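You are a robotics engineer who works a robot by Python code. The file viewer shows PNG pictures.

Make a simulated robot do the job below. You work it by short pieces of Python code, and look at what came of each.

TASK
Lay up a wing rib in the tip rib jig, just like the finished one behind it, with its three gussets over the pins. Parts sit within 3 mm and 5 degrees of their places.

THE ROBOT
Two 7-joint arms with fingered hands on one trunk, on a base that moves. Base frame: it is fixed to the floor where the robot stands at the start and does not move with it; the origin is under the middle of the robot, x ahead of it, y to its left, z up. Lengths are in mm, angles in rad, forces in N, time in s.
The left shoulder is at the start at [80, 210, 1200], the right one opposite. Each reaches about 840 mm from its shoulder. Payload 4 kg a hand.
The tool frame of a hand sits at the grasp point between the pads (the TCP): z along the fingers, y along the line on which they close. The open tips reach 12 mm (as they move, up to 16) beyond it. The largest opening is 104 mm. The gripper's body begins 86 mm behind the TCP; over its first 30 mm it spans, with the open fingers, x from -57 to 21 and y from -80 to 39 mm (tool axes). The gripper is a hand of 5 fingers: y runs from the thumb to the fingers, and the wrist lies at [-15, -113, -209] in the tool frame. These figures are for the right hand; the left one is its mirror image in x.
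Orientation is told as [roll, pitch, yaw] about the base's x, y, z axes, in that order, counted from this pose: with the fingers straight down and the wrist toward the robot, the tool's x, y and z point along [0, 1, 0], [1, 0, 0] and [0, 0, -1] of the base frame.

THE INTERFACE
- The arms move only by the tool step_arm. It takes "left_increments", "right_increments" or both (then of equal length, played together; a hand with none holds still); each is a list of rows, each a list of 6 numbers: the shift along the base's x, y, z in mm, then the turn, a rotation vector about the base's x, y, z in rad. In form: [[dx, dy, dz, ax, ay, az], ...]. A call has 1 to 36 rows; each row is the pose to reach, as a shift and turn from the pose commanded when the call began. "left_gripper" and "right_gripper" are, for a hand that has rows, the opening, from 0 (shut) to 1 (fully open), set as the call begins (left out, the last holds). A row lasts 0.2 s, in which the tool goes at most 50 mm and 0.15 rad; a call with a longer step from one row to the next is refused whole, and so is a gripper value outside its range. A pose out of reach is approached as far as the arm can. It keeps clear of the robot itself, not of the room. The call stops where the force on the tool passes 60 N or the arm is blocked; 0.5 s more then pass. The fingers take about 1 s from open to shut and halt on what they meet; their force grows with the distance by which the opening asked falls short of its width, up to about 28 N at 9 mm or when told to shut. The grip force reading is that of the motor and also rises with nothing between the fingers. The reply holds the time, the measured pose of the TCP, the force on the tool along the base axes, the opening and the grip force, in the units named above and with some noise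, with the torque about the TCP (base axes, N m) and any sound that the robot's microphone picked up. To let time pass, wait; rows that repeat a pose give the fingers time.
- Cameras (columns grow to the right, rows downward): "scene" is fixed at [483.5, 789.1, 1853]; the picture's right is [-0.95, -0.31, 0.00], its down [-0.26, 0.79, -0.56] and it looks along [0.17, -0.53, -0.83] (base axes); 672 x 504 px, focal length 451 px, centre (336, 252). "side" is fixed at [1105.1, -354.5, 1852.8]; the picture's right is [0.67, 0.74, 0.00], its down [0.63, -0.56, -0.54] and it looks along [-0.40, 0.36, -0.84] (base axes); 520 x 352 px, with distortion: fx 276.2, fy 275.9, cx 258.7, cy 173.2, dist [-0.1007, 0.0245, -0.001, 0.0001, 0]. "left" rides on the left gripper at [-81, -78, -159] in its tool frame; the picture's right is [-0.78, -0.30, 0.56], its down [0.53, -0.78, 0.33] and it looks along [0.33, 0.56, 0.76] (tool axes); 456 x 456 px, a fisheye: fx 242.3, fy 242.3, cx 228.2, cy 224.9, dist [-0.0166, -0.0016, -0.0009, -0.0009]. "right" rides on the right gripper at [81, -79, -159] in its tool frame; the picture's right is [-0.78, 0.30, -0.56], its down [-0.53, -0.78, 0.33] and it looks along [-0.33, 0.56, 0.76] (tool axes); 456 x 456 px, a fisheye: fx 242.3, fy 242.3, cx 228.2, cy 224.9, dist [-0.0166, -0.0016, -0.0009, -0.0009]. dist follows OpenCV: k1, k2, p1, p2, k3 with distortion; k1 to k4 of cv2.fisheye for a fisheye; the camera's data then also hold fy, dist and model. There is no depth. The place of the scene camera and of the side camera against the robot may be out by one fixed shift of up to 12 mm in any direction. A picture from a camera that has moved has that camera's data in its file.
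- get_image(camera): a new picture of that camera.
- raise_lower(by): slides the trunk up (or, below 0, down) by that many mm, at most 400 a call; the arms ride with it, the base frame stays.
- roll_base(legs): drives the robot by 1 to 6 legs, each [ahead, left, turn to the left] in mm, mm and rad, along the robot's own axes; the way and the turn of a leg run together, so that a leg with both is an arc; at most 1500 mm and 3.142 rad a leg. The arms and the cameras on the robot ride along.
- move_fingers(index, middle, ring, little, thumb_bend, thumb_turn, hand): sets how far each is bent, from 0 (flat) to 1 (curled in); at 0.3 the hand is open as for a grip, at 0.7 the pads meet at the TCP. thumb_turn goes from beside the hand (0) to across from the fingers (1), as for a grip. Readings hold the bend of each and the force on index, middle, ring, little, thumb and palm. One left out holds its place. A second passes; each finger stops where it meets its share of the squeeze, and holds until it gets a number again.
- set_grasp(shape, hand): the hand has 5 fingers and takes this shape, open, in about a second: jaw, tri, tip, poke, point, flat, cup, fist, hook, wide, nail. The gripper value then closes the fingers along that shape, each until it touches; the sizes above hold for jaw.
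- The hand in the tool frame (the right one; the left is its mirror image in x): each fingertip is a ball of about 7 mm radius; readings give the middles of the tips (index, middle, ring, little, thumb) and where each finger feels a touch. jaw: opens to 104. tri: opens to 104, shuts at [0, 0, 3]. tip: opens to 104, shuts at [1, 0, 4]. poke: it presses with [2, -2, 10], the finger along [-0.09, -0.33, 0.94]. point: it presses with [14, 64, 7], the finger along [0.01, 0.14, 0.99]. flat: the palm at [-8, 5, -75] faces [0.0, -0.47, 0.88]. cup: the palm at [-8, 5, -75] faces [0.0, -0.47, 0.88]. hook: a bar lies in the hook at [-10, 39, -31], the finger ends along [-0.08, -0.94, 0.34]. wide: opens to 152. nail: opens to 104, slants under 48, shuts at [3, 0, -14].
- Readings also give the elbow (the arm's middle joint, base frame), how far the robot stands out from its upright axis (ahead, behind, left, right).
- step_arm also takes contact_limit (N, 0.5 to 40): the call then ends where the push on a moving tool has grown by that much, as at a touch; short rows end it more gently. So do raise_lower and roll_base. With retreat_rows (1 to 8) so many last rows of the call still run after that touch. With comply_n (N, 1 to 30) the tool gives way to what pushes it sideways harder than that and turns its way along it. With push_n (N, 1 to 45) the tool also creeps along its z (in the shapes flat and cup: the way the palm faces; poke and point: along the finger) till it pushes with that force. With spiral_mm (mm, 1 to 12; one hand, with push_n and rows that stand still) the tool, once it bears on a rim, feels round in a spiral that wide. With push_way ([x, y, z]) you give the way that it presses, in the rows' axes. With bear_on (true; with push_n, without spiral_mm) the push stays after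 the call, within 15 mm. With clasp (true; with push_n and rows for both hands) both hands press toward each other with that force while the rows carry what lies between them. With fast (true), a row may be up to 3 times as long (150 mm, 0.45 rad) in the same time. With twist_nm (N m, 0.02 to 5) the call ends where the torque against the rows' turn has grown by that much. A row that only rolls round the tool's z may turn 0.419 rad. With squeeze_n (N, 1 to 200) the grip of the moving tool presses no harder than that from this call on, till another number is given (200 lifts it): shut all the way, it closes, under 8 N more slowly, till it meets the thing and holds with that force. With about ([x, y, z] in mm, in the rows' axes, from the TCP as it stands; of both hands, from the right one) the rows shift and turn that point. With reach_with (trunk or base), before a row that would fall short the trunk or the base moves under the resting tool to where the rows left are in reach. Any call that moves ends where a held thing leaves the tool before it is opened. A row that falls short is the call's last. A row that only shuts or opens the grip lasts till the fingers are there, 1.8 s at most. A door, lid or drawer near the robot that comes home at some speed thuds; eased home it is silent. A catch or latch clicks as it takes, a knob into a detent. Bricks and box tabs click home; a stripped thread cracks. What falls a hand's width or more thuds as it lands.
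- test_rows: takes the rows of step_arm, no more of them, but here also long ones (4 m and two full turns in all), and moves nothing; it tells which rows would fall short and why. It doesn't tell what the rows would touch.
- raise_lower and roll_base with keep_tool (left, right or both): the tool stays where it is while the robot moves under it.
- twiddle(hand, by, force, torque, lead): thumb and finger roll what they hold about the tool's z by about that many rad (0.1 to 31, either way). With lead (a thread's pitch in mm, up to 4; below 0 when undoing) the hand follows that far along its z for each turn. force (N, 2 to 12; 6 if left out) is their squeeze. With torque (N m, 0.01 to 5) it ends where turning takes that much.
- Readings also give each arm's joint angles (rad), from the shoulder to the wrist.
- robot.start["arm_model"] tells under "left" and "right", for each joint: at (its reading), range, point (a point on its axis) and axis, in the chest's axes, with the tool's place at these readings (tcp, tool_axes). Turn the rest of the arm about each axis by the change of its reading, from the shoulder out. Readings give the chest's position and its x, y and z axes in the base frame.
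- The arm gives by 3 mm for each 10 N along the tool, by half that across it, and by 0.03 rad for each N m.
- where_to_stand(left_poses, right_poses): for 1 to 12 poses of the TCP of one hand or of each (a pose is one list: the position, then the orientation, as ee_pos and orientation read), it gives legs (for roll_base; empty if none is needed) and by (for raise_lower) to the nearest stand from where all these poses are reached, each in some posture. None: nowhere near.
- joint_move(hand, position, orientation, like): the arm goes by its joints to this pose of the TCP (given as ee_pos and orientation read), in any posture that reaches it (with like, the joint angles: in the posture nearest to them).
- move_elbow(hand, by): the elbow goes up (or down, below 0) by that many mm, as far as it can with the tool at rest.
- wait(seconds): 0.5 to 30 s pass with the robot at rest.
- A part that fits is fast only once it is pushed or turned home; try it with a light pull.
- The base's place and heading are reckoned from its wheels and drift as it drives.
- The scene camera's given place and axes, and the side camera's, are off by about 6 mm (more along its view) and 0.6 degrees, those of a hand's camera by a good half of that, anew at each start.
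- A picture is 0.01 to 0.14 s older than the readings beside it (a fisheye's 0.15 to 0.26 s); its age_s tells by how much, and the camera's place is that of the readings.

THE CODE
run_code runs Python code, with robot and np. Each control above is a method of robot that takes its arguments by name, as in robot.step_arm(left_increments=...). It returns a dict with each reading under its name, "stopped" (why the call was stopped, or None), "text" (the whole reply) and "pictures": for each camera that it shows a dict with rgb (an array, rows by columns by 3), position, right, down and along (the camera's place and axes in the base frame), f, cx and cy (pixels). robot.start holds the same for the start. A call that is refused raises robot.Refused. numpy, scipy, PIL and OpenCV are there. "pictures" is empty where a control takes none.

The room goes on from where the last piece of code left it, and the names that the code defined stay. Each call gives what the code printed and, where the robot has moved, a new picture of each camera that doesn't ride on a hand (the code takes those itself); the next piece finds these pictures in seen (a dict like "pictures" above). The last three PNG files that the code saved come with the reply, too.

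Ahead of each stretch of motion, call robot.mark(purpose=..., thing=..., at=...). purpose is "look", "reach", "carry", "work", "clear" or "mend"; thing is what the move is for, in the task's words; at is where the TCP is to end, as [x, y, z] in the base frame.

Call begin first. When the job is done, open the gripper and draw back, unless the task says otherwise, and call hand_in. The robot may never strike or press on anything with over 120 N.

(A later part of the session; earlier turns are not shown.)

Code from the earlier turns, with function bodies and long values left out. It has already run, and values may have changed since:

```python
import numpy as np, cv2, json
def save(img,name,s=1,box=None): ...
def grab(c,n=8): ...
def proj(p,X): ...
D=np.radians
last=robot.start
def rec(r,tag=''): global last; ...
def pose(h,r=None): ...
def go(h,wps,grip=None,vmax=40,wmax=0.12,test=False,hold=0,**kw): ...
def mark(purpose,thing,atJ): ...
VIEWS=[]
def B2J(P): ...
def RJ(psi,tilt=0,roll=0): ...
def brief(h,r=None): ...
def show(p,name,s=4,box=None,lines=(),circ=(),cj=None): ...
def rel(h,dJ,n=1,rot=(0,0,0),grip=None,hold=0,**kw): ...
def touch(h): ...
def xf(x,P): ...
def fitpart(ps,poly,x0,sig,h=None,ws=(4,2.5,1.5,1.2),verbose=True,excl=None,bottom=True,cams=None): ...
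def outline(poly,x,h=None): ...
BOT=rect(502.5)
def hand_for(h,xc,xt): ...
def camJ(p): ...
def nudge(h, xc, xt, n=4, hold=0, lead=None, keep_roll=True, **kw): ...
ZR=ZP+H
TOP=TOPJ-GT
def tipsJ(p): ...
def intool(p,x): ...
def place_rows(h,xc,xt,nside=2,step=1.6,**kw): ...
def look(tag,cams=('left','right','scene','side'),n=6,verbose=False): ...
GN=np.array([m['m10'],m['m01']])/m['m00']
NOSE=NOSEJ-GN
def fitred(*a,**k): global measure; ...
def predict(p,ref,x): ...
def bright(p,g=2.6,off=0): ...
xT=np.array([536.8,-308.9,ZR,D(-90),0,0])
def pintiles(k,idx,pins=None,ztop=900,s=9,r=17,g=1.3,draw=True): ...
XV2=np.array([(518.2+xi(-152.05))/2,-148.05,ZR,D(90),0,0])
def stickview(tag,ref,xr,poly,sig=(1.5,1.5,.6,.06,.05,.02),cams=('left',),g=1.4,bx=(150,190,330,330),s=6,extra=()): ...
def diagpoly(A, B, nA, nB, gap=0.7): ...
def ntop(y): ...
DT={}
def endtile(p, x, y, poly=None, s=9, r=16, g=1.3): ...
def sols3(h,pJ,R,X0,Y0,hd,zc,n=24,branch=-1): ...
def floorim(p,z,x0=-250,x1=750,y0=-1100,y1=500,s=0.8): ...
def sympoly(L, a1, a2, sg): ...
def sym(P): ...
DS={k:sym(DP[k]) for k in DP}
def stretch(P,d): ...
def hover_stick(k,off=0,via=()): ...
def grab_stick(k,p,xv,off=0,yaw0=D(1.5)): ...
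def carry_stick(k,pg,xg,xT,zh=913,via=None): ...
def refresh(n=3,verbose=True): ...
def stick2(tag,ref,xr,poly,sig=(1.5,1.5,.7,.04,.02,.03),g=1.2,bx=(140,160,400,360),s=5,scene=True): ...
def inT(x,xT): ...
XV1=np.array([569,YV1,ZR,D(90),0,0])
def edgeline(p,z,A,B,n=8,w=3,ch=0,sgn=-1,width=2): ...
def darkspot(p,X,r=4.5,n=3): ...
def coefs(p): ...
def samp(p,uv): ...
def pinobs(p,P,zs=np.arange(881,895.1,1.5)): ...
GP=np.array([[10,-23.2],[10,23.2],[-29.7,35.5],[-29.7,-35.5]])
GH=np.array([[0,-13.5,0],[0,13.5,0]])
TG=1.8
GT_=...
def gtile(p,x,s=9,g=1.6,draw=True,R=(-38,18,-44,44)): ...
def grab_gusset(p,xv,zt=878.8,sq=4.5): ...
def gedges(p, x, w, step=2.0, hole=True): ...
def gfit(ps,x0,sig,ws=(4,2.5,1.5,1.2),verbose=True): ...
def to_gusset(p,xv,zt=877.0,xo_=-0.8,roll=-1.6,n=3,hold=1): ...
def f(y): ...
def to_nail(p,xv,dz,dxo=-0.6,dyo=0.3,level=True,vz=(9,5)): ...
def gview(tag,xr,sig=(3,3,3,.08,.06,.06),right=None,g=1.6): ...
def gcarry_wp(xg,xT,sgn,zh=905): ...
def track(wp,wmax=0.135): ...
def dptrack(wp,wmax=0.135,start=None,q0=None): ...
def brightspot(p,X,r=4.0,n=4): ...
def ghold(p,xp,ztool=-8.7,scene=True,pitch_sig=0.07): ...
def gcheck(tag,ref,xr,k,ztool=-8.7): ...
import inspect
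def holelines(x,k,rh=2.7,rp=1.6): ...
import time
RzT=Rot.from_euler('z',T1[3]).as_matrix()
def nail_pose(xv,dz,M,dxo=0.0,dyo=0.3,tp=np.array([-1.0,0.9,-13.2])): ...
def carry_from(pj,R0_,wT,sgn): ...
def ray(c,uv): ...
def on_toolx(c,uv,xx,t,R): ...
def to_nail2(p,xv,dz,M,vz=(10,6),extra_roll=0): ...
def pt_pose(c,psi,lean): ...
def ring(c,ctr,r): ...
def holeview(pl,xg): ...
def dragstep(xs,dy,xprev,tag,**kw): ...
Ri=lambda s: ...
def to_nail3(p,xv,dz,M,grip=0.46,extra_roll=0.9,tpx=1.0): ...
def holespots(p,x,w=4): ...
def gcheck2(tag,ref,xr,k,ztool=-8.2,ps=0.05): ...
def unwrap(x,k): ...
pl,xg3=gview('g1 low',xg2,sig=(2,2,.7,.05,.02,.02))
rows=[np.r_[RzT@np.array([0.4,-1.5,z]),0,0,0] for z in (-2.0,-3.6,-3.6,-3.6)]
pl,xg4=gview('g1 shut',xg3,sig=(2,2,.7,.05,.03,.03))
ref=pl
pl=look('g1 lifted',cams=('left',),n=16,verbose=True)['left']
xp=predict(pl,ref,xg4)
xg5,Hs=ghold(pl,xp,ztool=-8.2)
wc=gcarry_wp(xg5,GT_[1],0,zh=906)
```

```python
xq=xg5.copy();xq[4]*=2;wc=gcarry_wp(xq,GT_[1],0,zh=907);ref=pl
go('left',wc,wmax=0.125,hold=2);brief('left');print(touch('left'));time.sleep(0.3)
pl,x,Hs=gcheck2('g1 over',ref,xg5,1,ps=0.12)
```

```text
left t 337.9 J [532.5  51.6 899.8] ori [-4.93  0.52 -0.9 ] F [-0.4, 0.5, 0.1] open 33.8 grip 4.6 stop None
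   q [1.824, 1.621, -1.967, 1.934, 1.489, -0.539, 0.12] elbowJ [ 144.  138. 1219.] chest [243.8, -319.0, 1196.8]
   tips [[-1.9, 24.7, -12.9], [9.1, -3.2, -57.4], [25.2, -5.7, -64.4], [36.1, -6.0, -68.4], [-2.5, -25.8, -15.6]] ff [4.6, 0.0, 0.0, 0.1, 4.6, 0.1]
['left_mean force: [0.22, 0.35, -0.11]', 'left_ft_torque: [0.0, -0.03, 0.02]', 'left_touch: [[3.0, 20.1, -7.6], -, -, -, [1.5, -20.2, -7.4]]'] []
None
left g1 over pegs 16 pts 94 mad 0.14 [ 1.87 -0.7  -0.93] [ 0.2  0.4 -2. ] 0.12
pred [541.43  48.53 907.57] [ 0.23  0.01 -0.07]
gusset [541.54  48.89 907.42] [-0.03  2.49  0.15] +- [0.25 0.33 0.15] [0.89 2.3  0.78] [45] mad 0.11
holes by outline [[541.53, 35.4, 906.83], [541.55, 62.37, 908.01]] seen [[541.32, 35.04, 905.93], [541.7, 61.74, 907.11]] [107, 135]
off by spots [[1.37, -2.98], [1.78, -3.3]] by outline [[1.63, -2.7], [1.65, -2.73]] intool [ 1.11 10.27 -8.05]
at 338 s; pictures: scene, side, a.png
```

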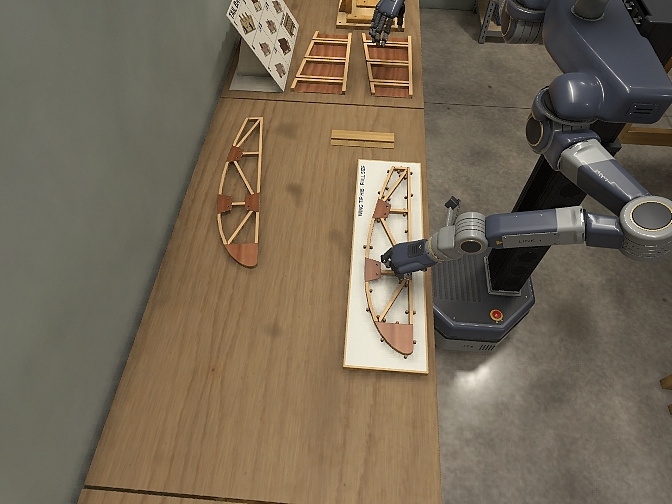

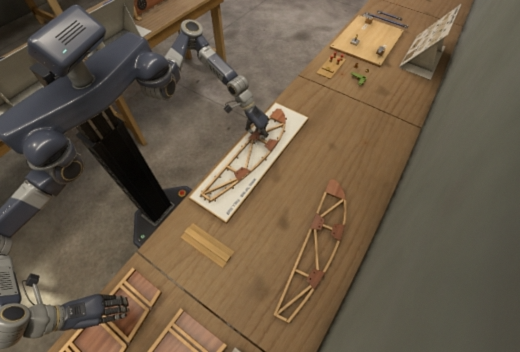

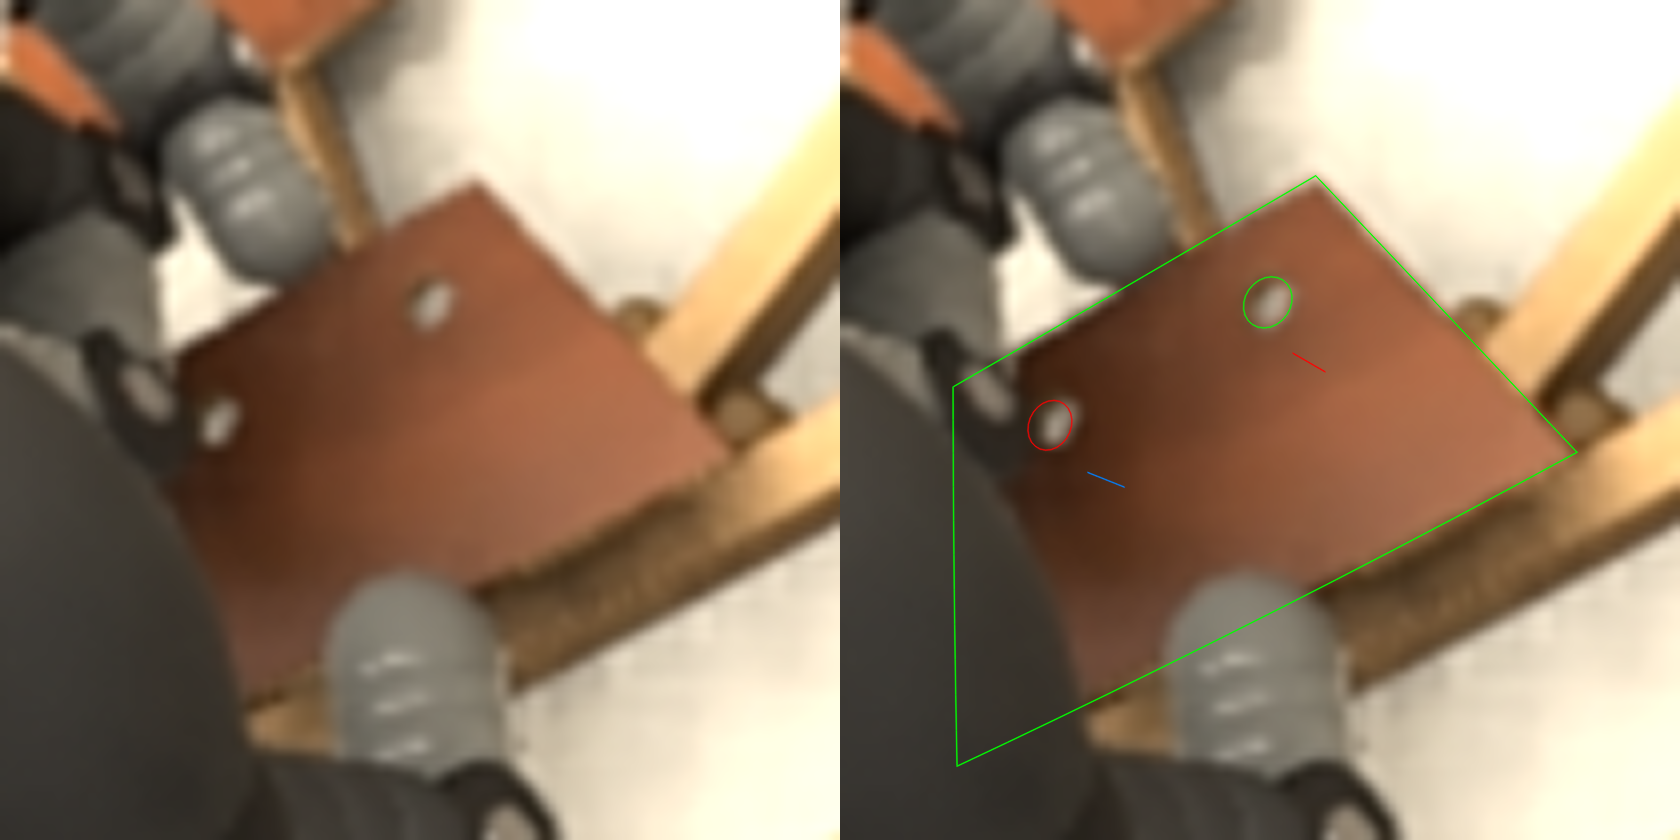

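```python
print(robot.start['arm_model']['left'].keys() if isinstance(robot.start['arm_model']['left'],dict) else '')
xc=unwrap(x,1);xc[1]-=0.2;xc[3]=D(-0.3);xc[5]=0
xt=GT_[1].copy();xt[2]=901.3;ref=pl
w=hand_for('left',xc,GT_[1]);go('left',[(w[0],w[1],5)],test=True)
nudge('left',xc,xt,n=4,hold=2,lead=0.75);brief('left');print(touch('left'));time.sleep(0.3)
pl,x,Hs=gcheck2('g1 low',ref,xc,1,ps=0.08)
```

```text
dict_keys(['at', 'range', 'point', 'axis', 'slides', 'tcp', 'tool_axes'])
6 every row is in reach
left fingertips at the last pose, as now bent (base frame): [[519.0, 178.0, 895.0], [490.0, 188.0, 938.0], [483.0, 203.0, 943.0], [479.0, 215.0, 946.0], [471.0, 166.0, 898.0]]
left t 339.2 J [529.2  53.1 892.3] ori [-7.51  0.4  -0.5 ] F [-0.3, -0.8, -0.3] open 33.8 grip 5.3 stop None
   q [1.847, 1.581, -1.967, 1.897, 1.576, -0.548, 0.021] elbowJ [ 139.  136. 1208.] chest [243.8, -319.0, 1196.8]
   tips [[-1.9, 24.7, -12.9], [9.1, -3.2, -57.4], [25.2, -5.7, -64.4], [36.1, -6.0, -68.4], [-2.5, -25.8, -15.6]] ff [4.6, 0.0, 0.1, 0.1, 4.6, 0.0]
['left_mean force: [-0.13, -0.01, 0.31]', 'left_ft_torque: [-0.01, 0.01, 0.02]', 'left_touch: [[2.7, 20.3, -8.1], -, -, -, [1.5, -19.7, -6.8]]'] []
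None
left g1 low pegs 16 pts 87 mad 0.14 [ 1.42 -0.59 -1.31] [-0.3 -0.  -1.4] 0.16
pred [538.98  51.7  901.1 ] [ 0.14 -0.17 -0.02]
gusset [538.86  51.88 901.1 ] [ 0.67  1.06 -0.36] +- [0.22 0.32 0.15] [0.82 2.1  0.75] [40] mad 0.11
holes by outline [[539.02, 38.38, 900.85], [538.7, 65.37, 901.35]] seen [[538.99, 38.04, 899.95], [538.35, 64.08, 900.45]] [91, 136]
off by spots [[-0.85, -0.11], [-1.64, -0.98]] by outline [[-0.88, 0.28], [-1.2, 0.27]] intool [ 1.07 10.15 -8.05]
at 339 s; pictures: scene, side, a.png
```

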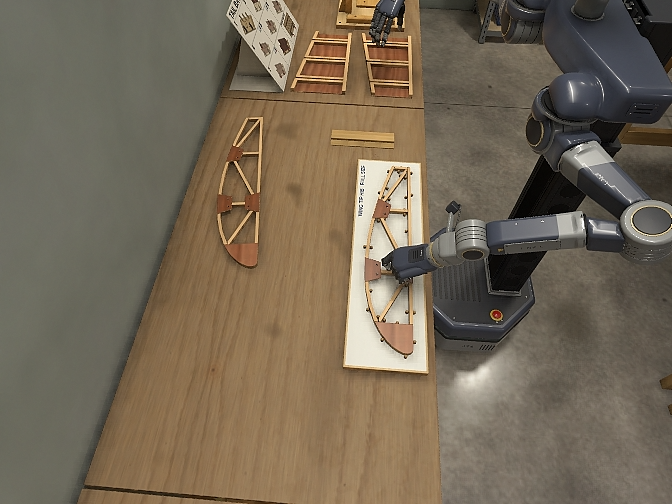

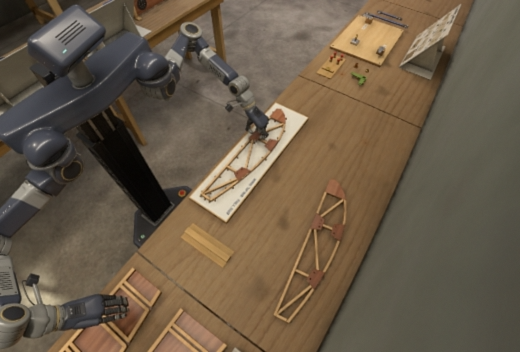

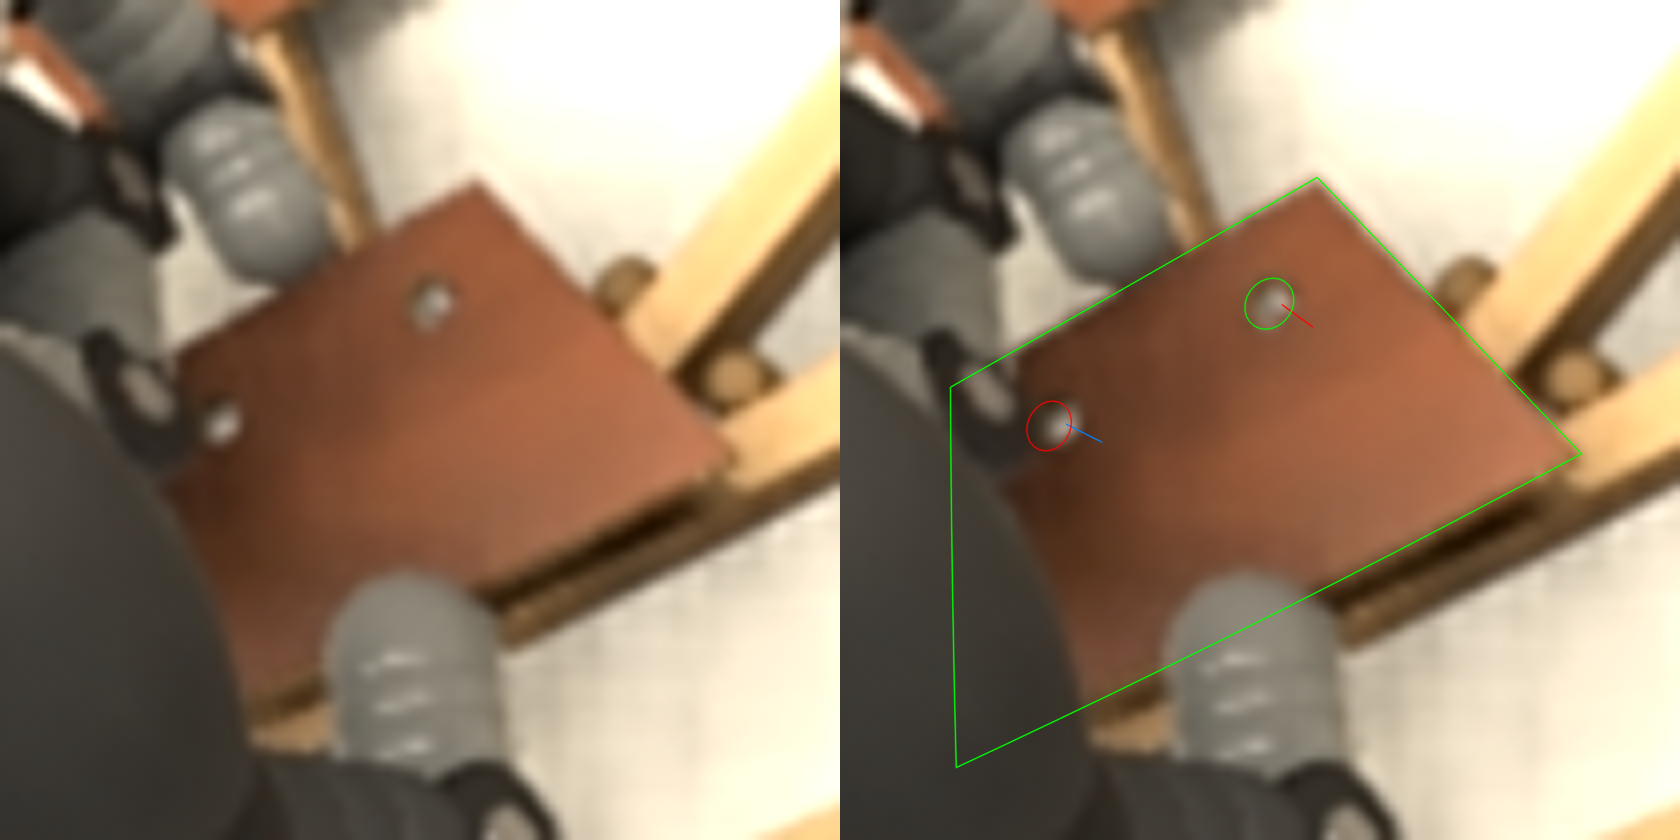

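```python
xc=unwrap(x,1);xc[1]=51.7;xc[4]=D(0.8);xc[5]=0
xt=GT_[1].copy();xt[2]=896.3;ref=pl
place_rows('left',xc,xt,nside=1,step=1.2,contact_limit=2.0);brief('left');print(touch('left'));time.sleep(0.5)
pl,x,Hs=gcheck2('g1 on pins',ref,x,1,ps=0.15)
```

```text
left t 340.5 J [531.1  53.3 888.4] ori [-8.37  0.34 -1.24] F [0.6, 0.3, 0.0] open 33.7 grip 5.2 stop None
   q [1.841, 1.541, -1.984, 1.862, 1.599, -0.546, -0.042] elbowJ [ 141.  134. 1206.] chest [244.2, -319.2, 1203.6]
   tips [[-1.9, 24.7, -12.9], [9.1, -3.2, -57.4], [25.2, -5.7, -64.4], [36.1, -6.0, -68.4], [-2.5, -25.8, -15.6]] ff [4.7, 0.1, 0.0, 0.0, 5.0, 0.0]
['left_ft_torque: [0.01, 0.01, 0.04]', 'left_touch: [[3.5, 20.0, -8.0], -, -, -, [2.2, -20.1, -7.2]]'] []
None
left g1 on pins pegs 16 pts 90 mad 0.13 [ 1.19 -1.29 -3.06] [-0.8 -0.6 -0.8] 0.14
pred [539.7   51.87 897.2 ] [-0.17  0.23 -0.31]
gusset [539.65  51.78 897.22] [-0.32  0.85 -0.49] +- [0.25 0.32 0.15] [0.84 2.35 0.74] [43] mad 0.11
holes by outline [[539.58, 38.28, 897.02], [539.73, 65.28, 897.42]] seen [[540.13, 38.07, 896.12], [540.58, 64.82, 896.52]] [129, 51]
off by spots [[0.11, 0.16], [0.37, 0.14]] by outline [[-0.32, 0.18], [-0.17, 0.18]] intool [ 0.97 10.1  -8.05]
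at 341 s; pictures: scene, side, a.png
```

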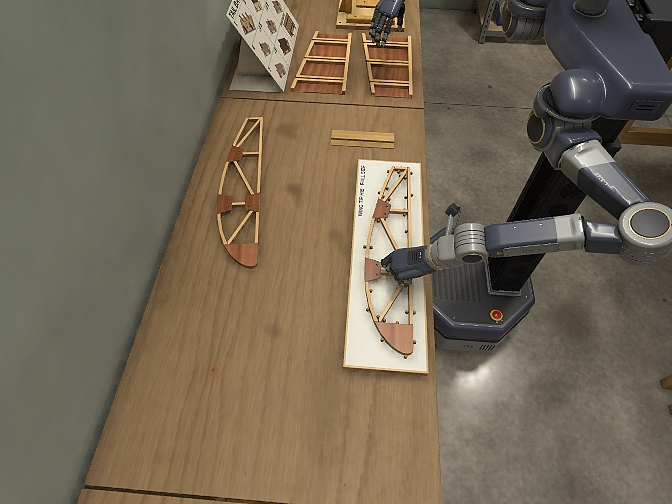

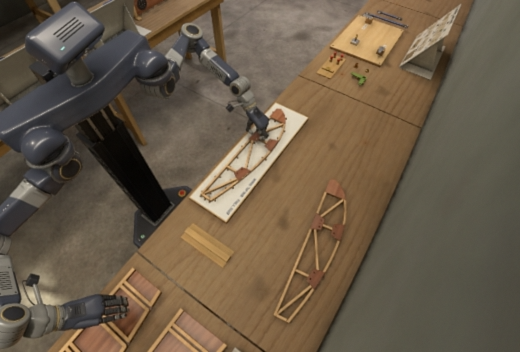

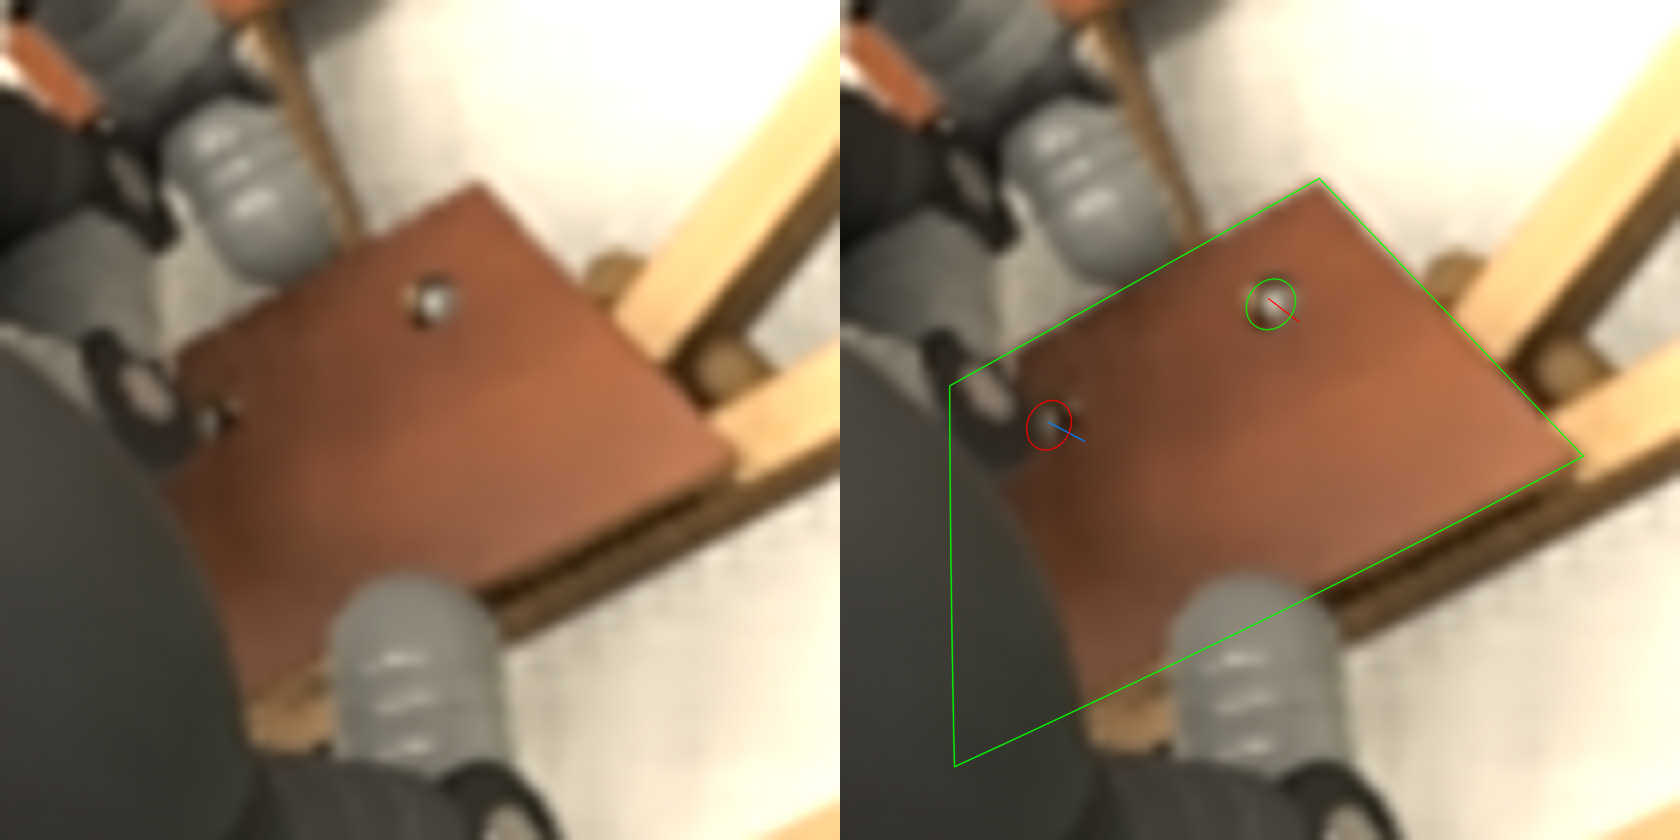

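```python
ref=pl
rel('left',(0.1,-0.1,-6.0),n=5,hold=1,contact_limit=2.5);brief('left');print(touch('left'));time.sleep(0.5)
pl,x,Hs=gcheck2('g1 seated',ref,x,1,ps=0.12);print(tipsJ(pl)[[0,4]].round(1))
```

```text
left t 342.0 J [530.7  52.5 885. ] ori [-8.25  0.34 -1.24] F [0.7, 0.6, 1.6] open 34.0 grip 4.9 stop stopped in row 5 (left hand): the force on the tool changed by as much as was asked; the commanded pose now lies on the row's line, as far along as the tool got
   q [1.84, 1.534, -1.99, 1.861, 1.59, -0.541, -0.04] elbowJ [ 142.  136. 1204.] chest [244.0, -319.3, 1203.6]
   tips [[-1.9, 23.8, -13.2], [9.1, -3.2, -57.4], [25.2, -5.7, -64.4], [36.1, -6.0, -68.4], [-2.5, -25.8, -15.6]] ff [6.0, 0.0, 0.0, 0.1, 5.3, 0.0]
['left_ft_torque: [0.0, -0.04, 0.02]', 'left_touch: [[1.3, 19.5, -8.2], -, -, -, [1.4, -21.1, -7.3]]'] []
None
left g1 seated pegs 16 pts 83 mad 0.12 [ 1.21 -1.9  -1.49] [-1.1 -0.4 -0.5] 0.14
pred [539.73  51.39 892.87] [-0.29  0.86 -0.54]
gusset [540.29  51.57 892.77] [-0.09  2.07  0.29] +- [0.27 0.33 0.15] [0.85 2.45 0.75] [47] mad 0.2
holes by outline [[540.27, 38.08, 892.28], [540.32, 65.07, 893.26]] seen [[543.13, 39.65, 891.38], [547.46, 70.7, 892.36]] [127, 102]
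off by spots [[2.79, 0.89], [0.95, -0.59]] by outline [[0.37, -0.02], [0.42, -0.03]] intool [ 1.17 10.65 -7.97]
[[553.4  49.  898.3]
 [503.9  49.8 901.1]]
at 342 s; pictures: scene, side, a.png
```

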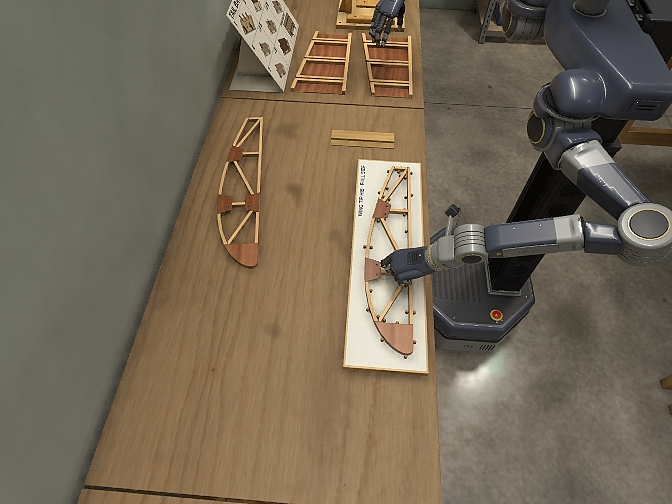

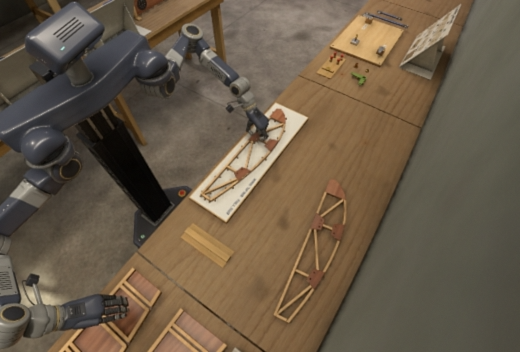

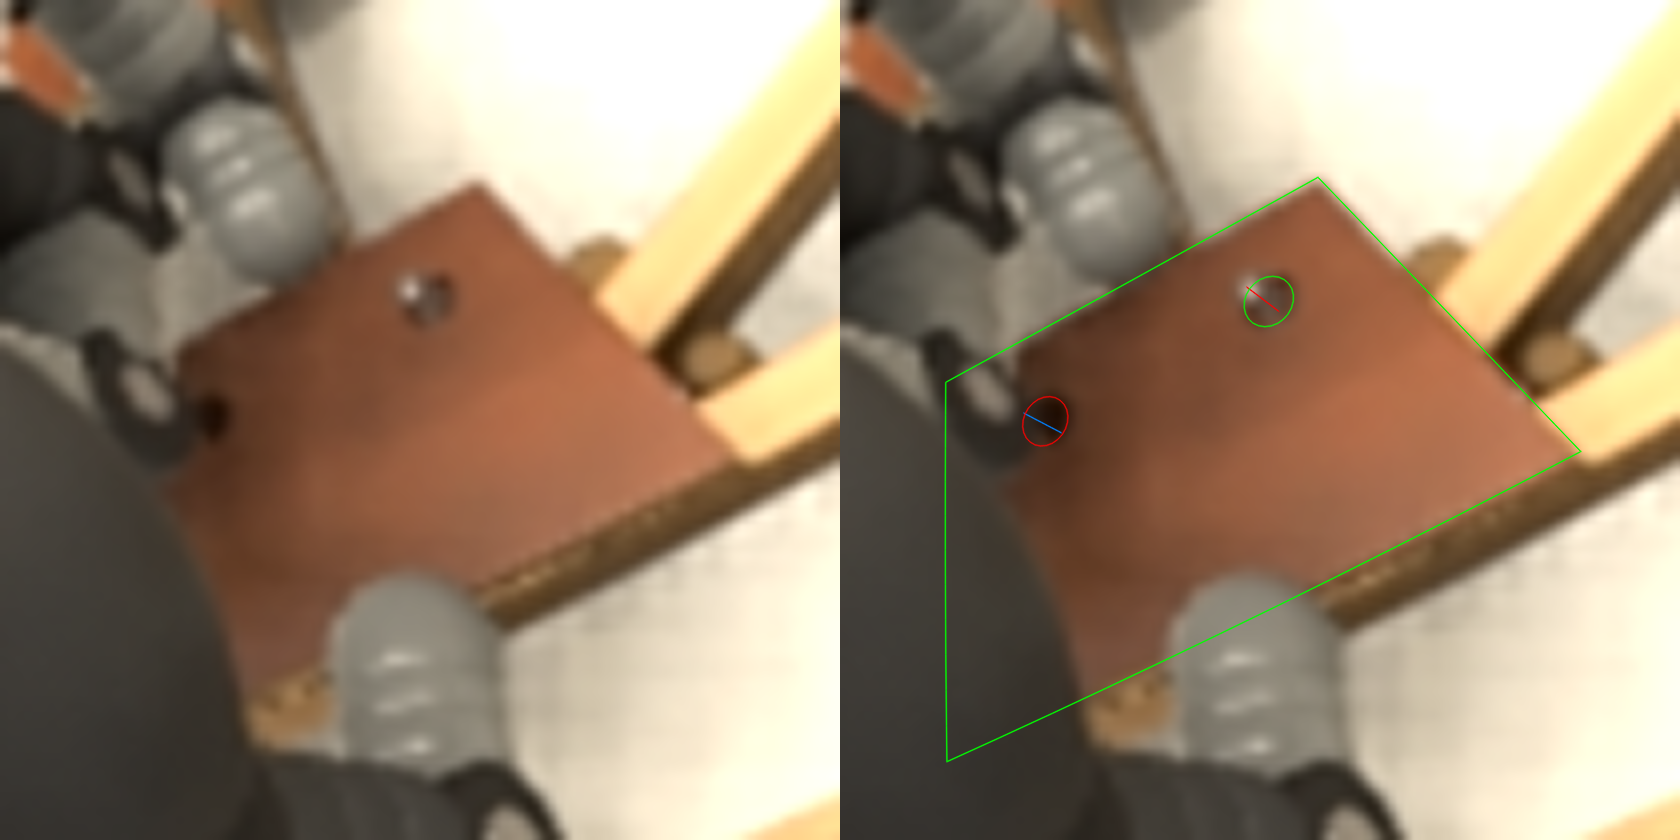

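```python
p0,R0_=pose('left');pj=B2J(p0)
mark('clear','gusset',pj+[8,-4,60])
rel('left',(0,0,0.6),n=2,grip=0.46,squeeze_n=200);brief('left')
go('left',[(pj+[0,0,14],R0_,8),(pj+[8,-4,60],RJ(-3,0,0),20)],hold=2);brief('left');time.sleep(0.4)
pl=look('g1 released',cams=('left',),n=24,verbose=True)['left']
xG1=gfit([pl],GT_[1],(2,2,1.5,.05,.1,.05));xG2b=gfit([pl],GT_[2],(2,2,1.5,.05,.1,.05))
pins=[np.array([[*q[:2],ZR],[*q[:2],897.7]]) for k in (1,2) for q in xf(GT_[k],GH)]
u=proj(camJ(pl),np.array([[565,51,891.]]))[0].astype(int);b=(u[0]-70,u[1]-70,u[0]+70,u[1]+85)
save(np.hstack([show(bright(pl,1.3),None,6,box=b),show(bright(pl,1.3),None,6,box=b,lines=outline(GP,GT_[1],TG)[:1]+outline(GP,GT_[2],TG)[:1]+pins)]),'a.png')
save(show(bright(pl,1.1),None,2.5,box=(0,0,456,456)),'b.png')
```

```text
left t 343.4 J [530.4  52.7 886.4] ori [-8.37  0.34 -1.24] F [-0.3, -0.5, 0.1] open 47.6 grip 0.0 stop None
   q [1.84, 1.534, -1.988, 1.861, 1.59, -0.543, -0.038] elbowJ [ 142.  136. 1204.] chest [244.1, -319.2, 1203.6]
   tips [[-1.1, 30.8, -13.5], [9.7, -3.9, -47.5], [24.9, -6.4, -56.4], [36.0, -8.2, -62.7], [-1.5, -32.6, -14.9]] ff [0.0, 0.0, 0.0, 0.0, 0.0, 0.0]
left t 345.0 J [541.   49.4 943.3] ori [ 0.06  0.23 -2.9 ] F [0.3, -0.2, 0.2] open 47.6 grip 0.1 stop None
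   q [1.805, 1.717, -1.883, 1.993, 1.459, -0.59, 0.188] elbowJ [ 152.  138. 1256.] chest [244.2, -319.1, 1203.9]
   tips [[-1.1, 30.8, -13.5], [9.7, -3.9, -47.5], [24.9, -6.4, -56.4], [36.0, -8.2, -62.7], [-1.5, -32.6, -14.9]] ff [0.0, 0.1, 0.1, 0.0, 0.0, 0.0]
left g1 released pegs 20 pts 121 mad 0.14 [ 3.33 -1.62 -1.64] [ 0.5 -0.5 -2. ] 0.1
gusset [540.45  51.06 891.85] [-0.91  0.08 -0.42] +- [0.52 0.52 1.28] [0.65 1.79 1.87] [60] mad 0.16
gusset [597.18  50.39 892.07] [182.77   0.01   1.22] +- [0.82 0.6  1.18] [1.29 1.64 1.12] [61] mad 0.1
at 345 s; pictures: scene, side, a.png, b.png
```

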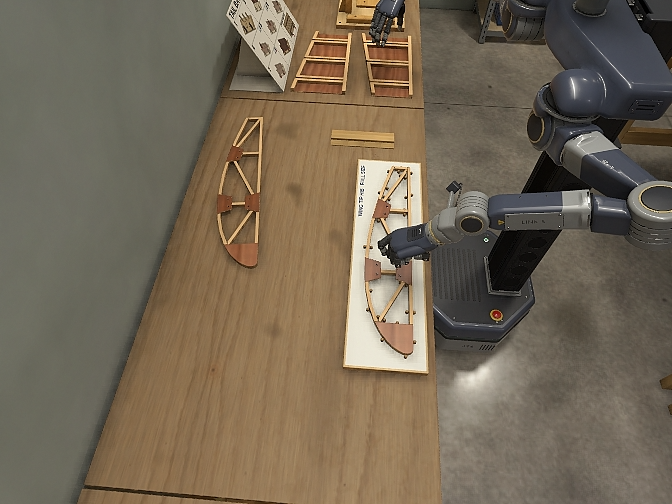

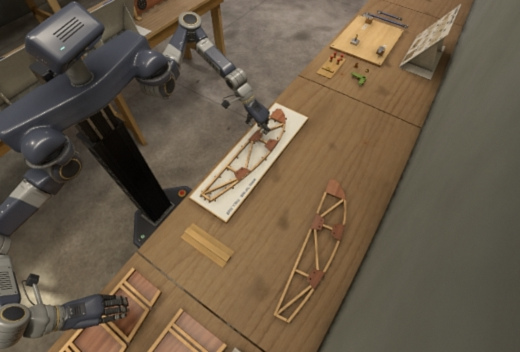

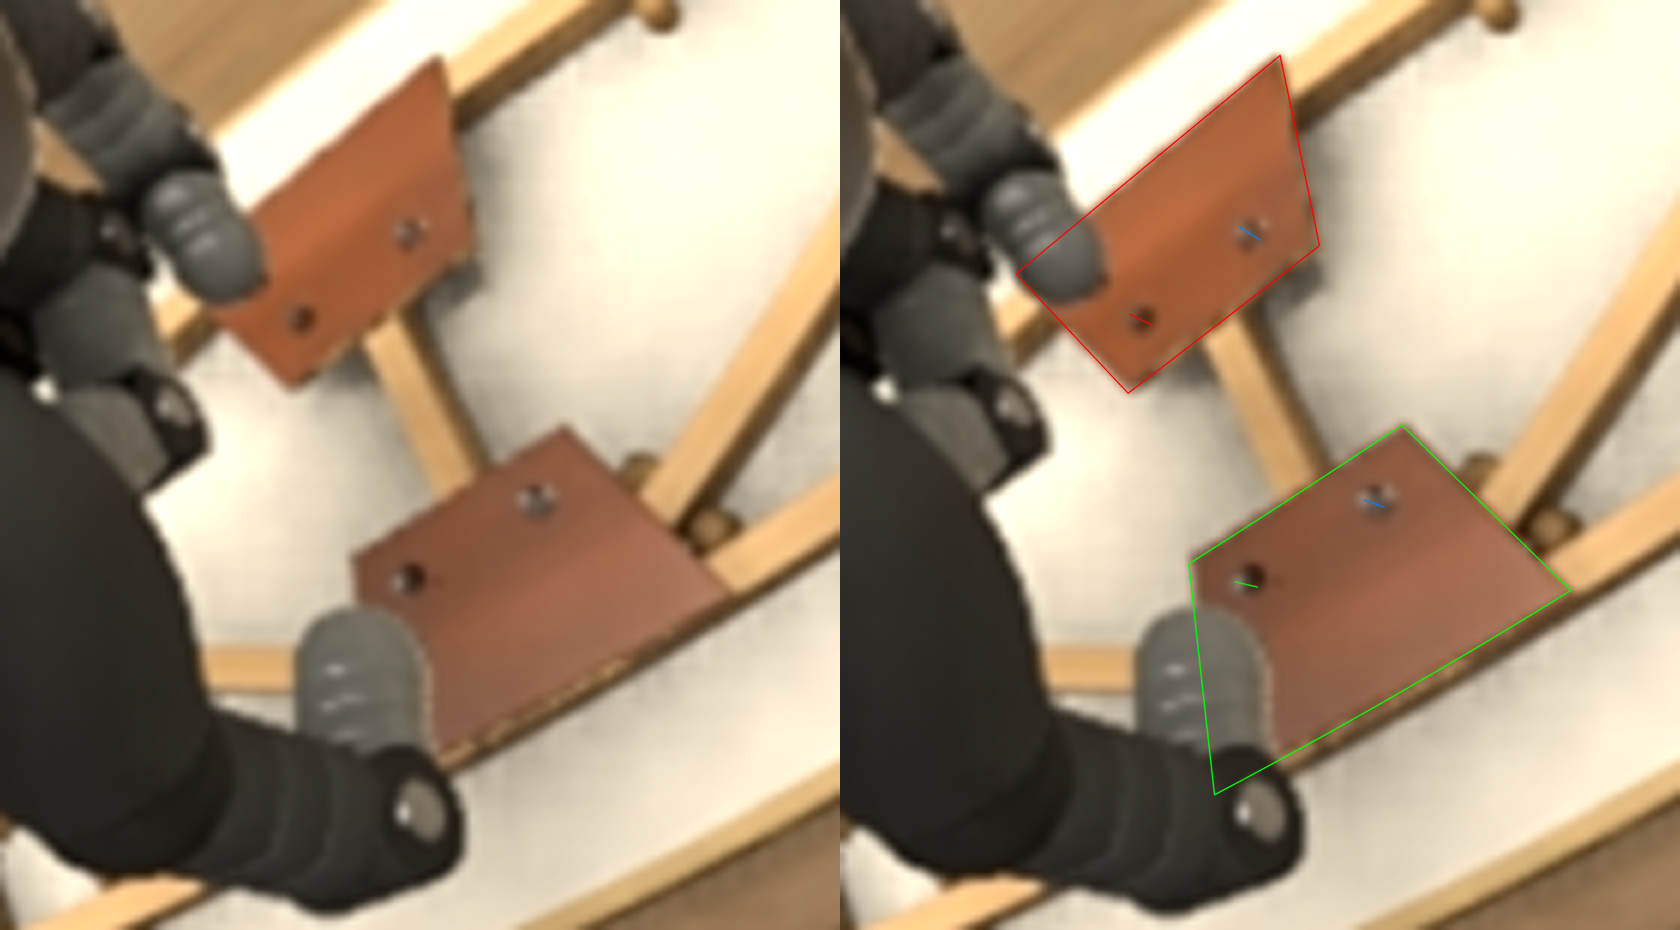

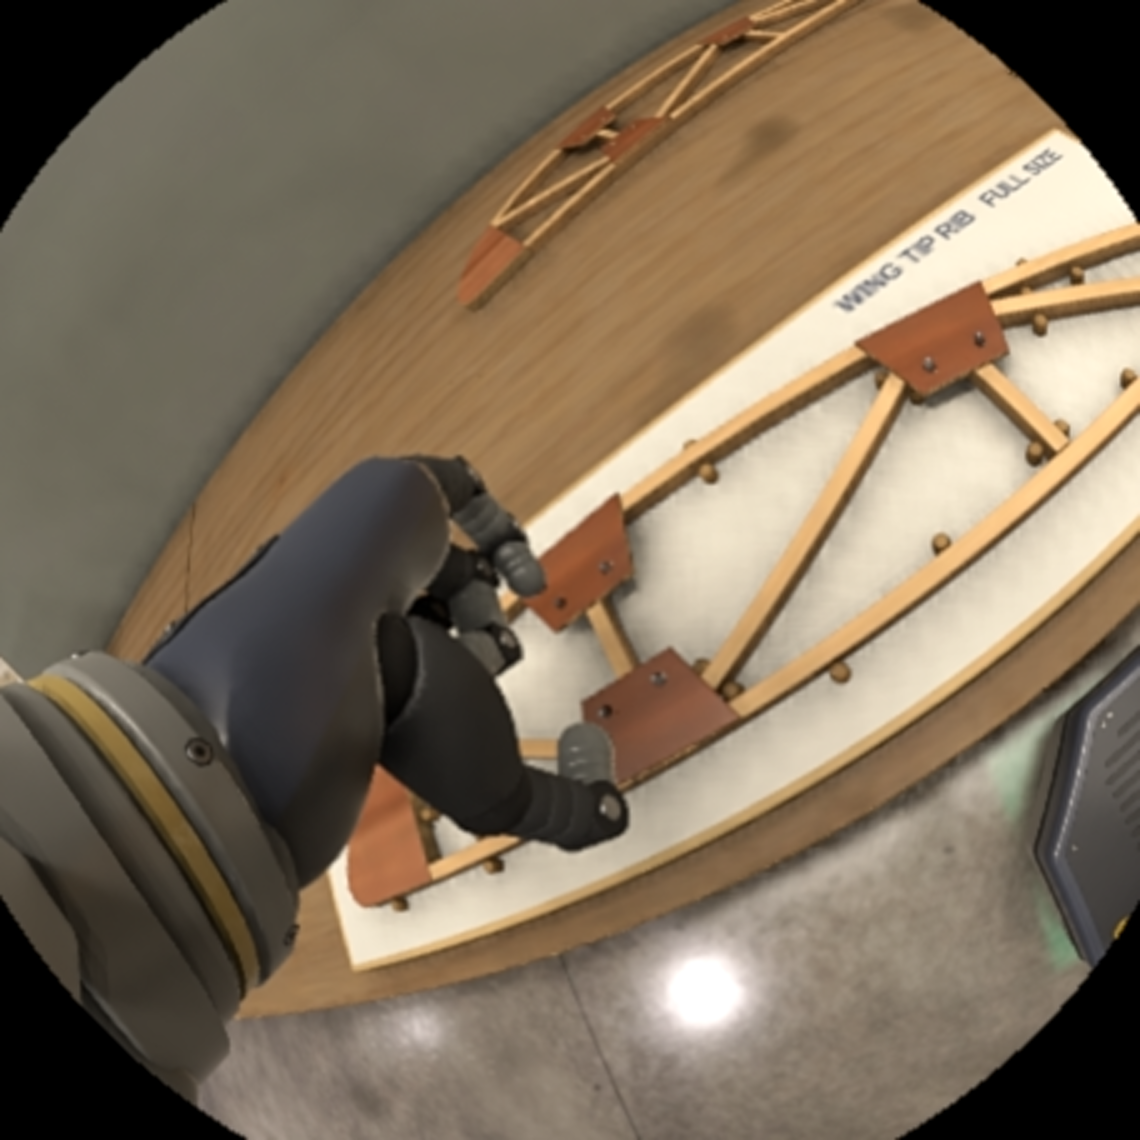

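```python
old=[v for v in VIEWS if (v[1] if isinstance(v,tuple) else v).get('tag')=='g3 released b'] if False else None
xG3b=gfit([pl],GT_[3],(2,2,1.5,.05,.1,.05))
pins=[np.array([[*q[:2],ZR],[*q[:2],897.7]]) for k in (3,) for q in xf(GT_[k],GH)]
u=proj(camJ(pl),GT_[3][None,:3])[0].astype(int);b=(u[0]-45,u[1]-40,min(456,u[0]+70),u[1]+55)
save(np.hstack([show(bright(pl,1.3),None,7,box=b),show(bright(pl,1.3),None,7,box=b,lines=outline(GP,GT_[3],TG)[:1]+pins)]),'a.png')
print(type(DT),type(DS),np.shape(BOT),np.shape(TOP),np.shape(NOSE),GN if np.size(GN)<10 else np.shape(GN),XV1,XV2,xT)
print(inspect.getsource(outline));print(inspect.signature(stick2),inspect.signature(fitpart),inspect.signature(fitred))
for k in DT: print(k,np.round(DT[k],2),np.round(DS[k],1).tolist())
```

```text
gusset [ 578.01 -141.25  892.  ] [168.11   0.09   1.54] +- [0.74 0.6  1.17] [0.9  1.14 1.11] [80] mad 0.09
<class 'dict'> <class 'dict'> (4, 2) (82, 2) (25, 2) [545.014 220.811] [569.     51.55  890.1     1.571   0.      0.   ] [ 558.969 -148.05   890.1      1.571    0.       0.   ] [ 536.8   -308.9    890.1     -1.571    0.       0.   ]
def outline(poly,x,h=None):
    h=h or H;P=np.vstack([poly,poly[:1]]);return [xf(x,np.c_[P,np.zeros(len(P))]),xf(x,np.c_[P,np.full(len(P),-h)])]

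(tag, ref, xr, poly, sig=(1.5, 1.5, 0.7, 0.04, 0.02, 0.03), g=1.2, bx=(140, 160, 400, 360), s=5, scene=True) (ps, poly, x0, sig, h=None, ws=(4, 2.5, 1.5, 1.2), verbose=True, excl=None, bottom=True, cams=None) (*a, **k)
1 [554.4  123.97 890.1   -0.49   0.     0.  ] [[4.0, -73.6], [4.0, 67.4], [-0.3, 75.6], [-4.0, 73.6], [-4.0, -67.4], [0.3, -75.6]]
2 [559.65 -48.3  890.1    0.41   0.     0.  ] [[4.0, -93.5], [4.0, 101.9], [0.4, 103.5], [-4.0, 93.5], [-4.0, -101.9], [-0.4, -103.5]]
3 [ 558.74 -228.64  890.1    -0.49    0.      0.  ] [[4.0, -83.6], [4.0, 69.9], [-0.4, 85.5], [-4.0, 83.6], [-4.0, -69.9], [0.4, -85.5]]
at 345 s; pictures: a.png
```

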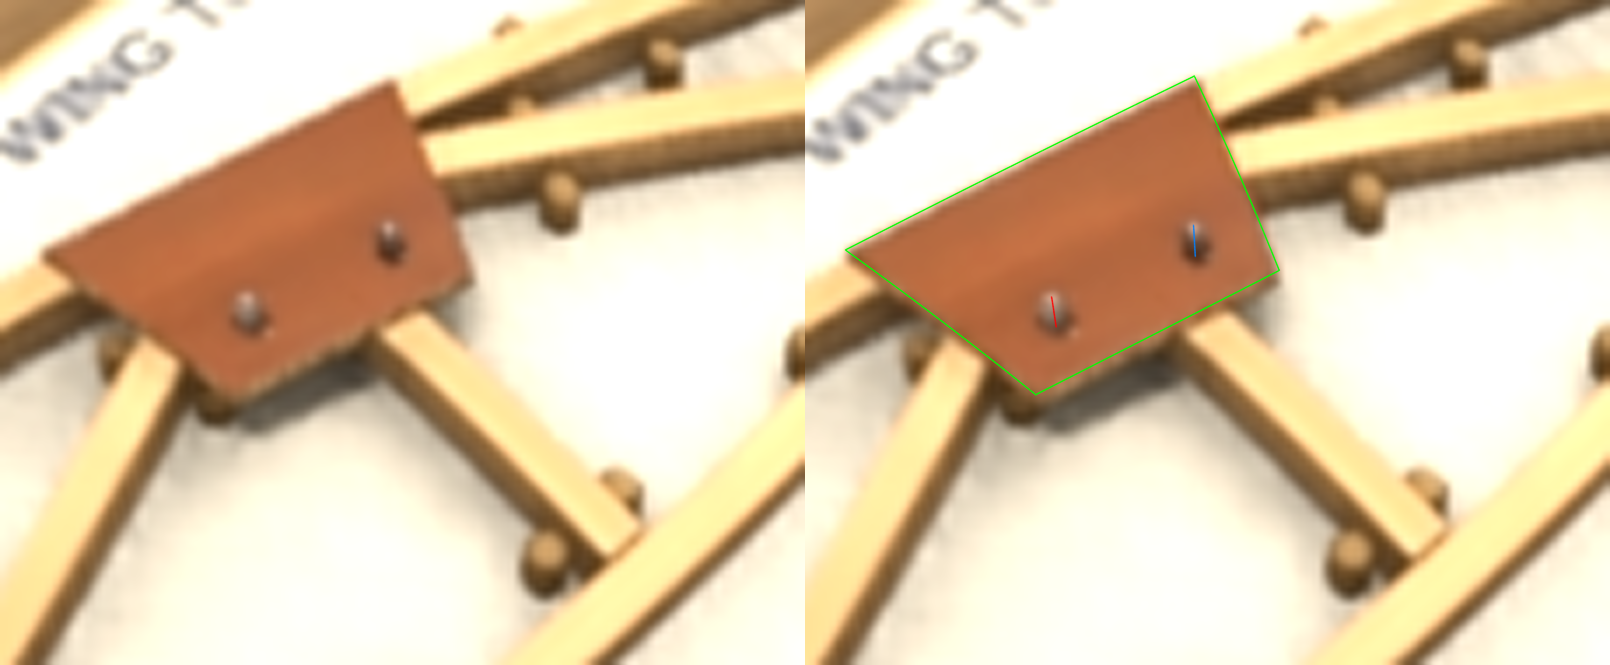

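```python
p0,R0_=pose('left');pj=B2J(p0)
wp=[(pj+[-15,-8,45],RJ(-12),25),(np.array([455,-10,1040.]),RJ(-48),32)]
dptrack(wp);r=go('left',wp,test=True)
if 'every row is in reach' in r['text']:
    mark('clear','wing rib',wp[-1][0])
    go('left',wp,grip=1.0,hold=1);brief('left');brief('right');time.sleep(0.4)
pl=look('final',cams=('left',),n=24,verbose=True)['left']
ps=grab('scene',24)
save(show(bright(pl,1.1),None,2.6,box=(0,0,456,456)),'b.png')
save(np.hstack([show(bright(ps,1.1),None,5,box=(195,100,285,330)),show(bright(ps,1.0),None,5,box=(335,150,440,380))]),'a.png')
```

```text
best -0.01
   0.01 [ 1.86  1.46 -1.69  1.98  1.37 -0.87  0.08] [ 133.  131. 1173.]
   -0.0 [ 1.87  1.14 -1.17  2.02  1.66 -1.54 -0.51] [ 140.  102. 1073.]
   0.01 [ 1.85  1.16 -1.08  2.03  1.83 -1.69 -0.66] [ 144.  106. 1077.]
10 left hand would fall short: row 3, 4, 5, 6, 7, 8, 9, 10 (row 3: the arm would meet the robot's body; short by 10.0 mm and 0.035 rad; another posture of the arm reaches the last pose; with reach_with the robot looks for a place from which the rows are in reach)
left fingertips at the last pose, as now bent (base frame): [[464.0, 73.0, 1054.0], [440.0, 101.0, 1087.0], [446.0, 116.0, 1096.0], [451.0, 126.0, 1102.0], [411.0, 108.0, 1054.0]]
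left final pegs 20 pts 122 mad 0.14 [ 3.32 -1.61 -1.63] [ 0.6 -0.5 -1.9] 0.1
at 345 s; pictures: scene, side, b.png, a.png
```

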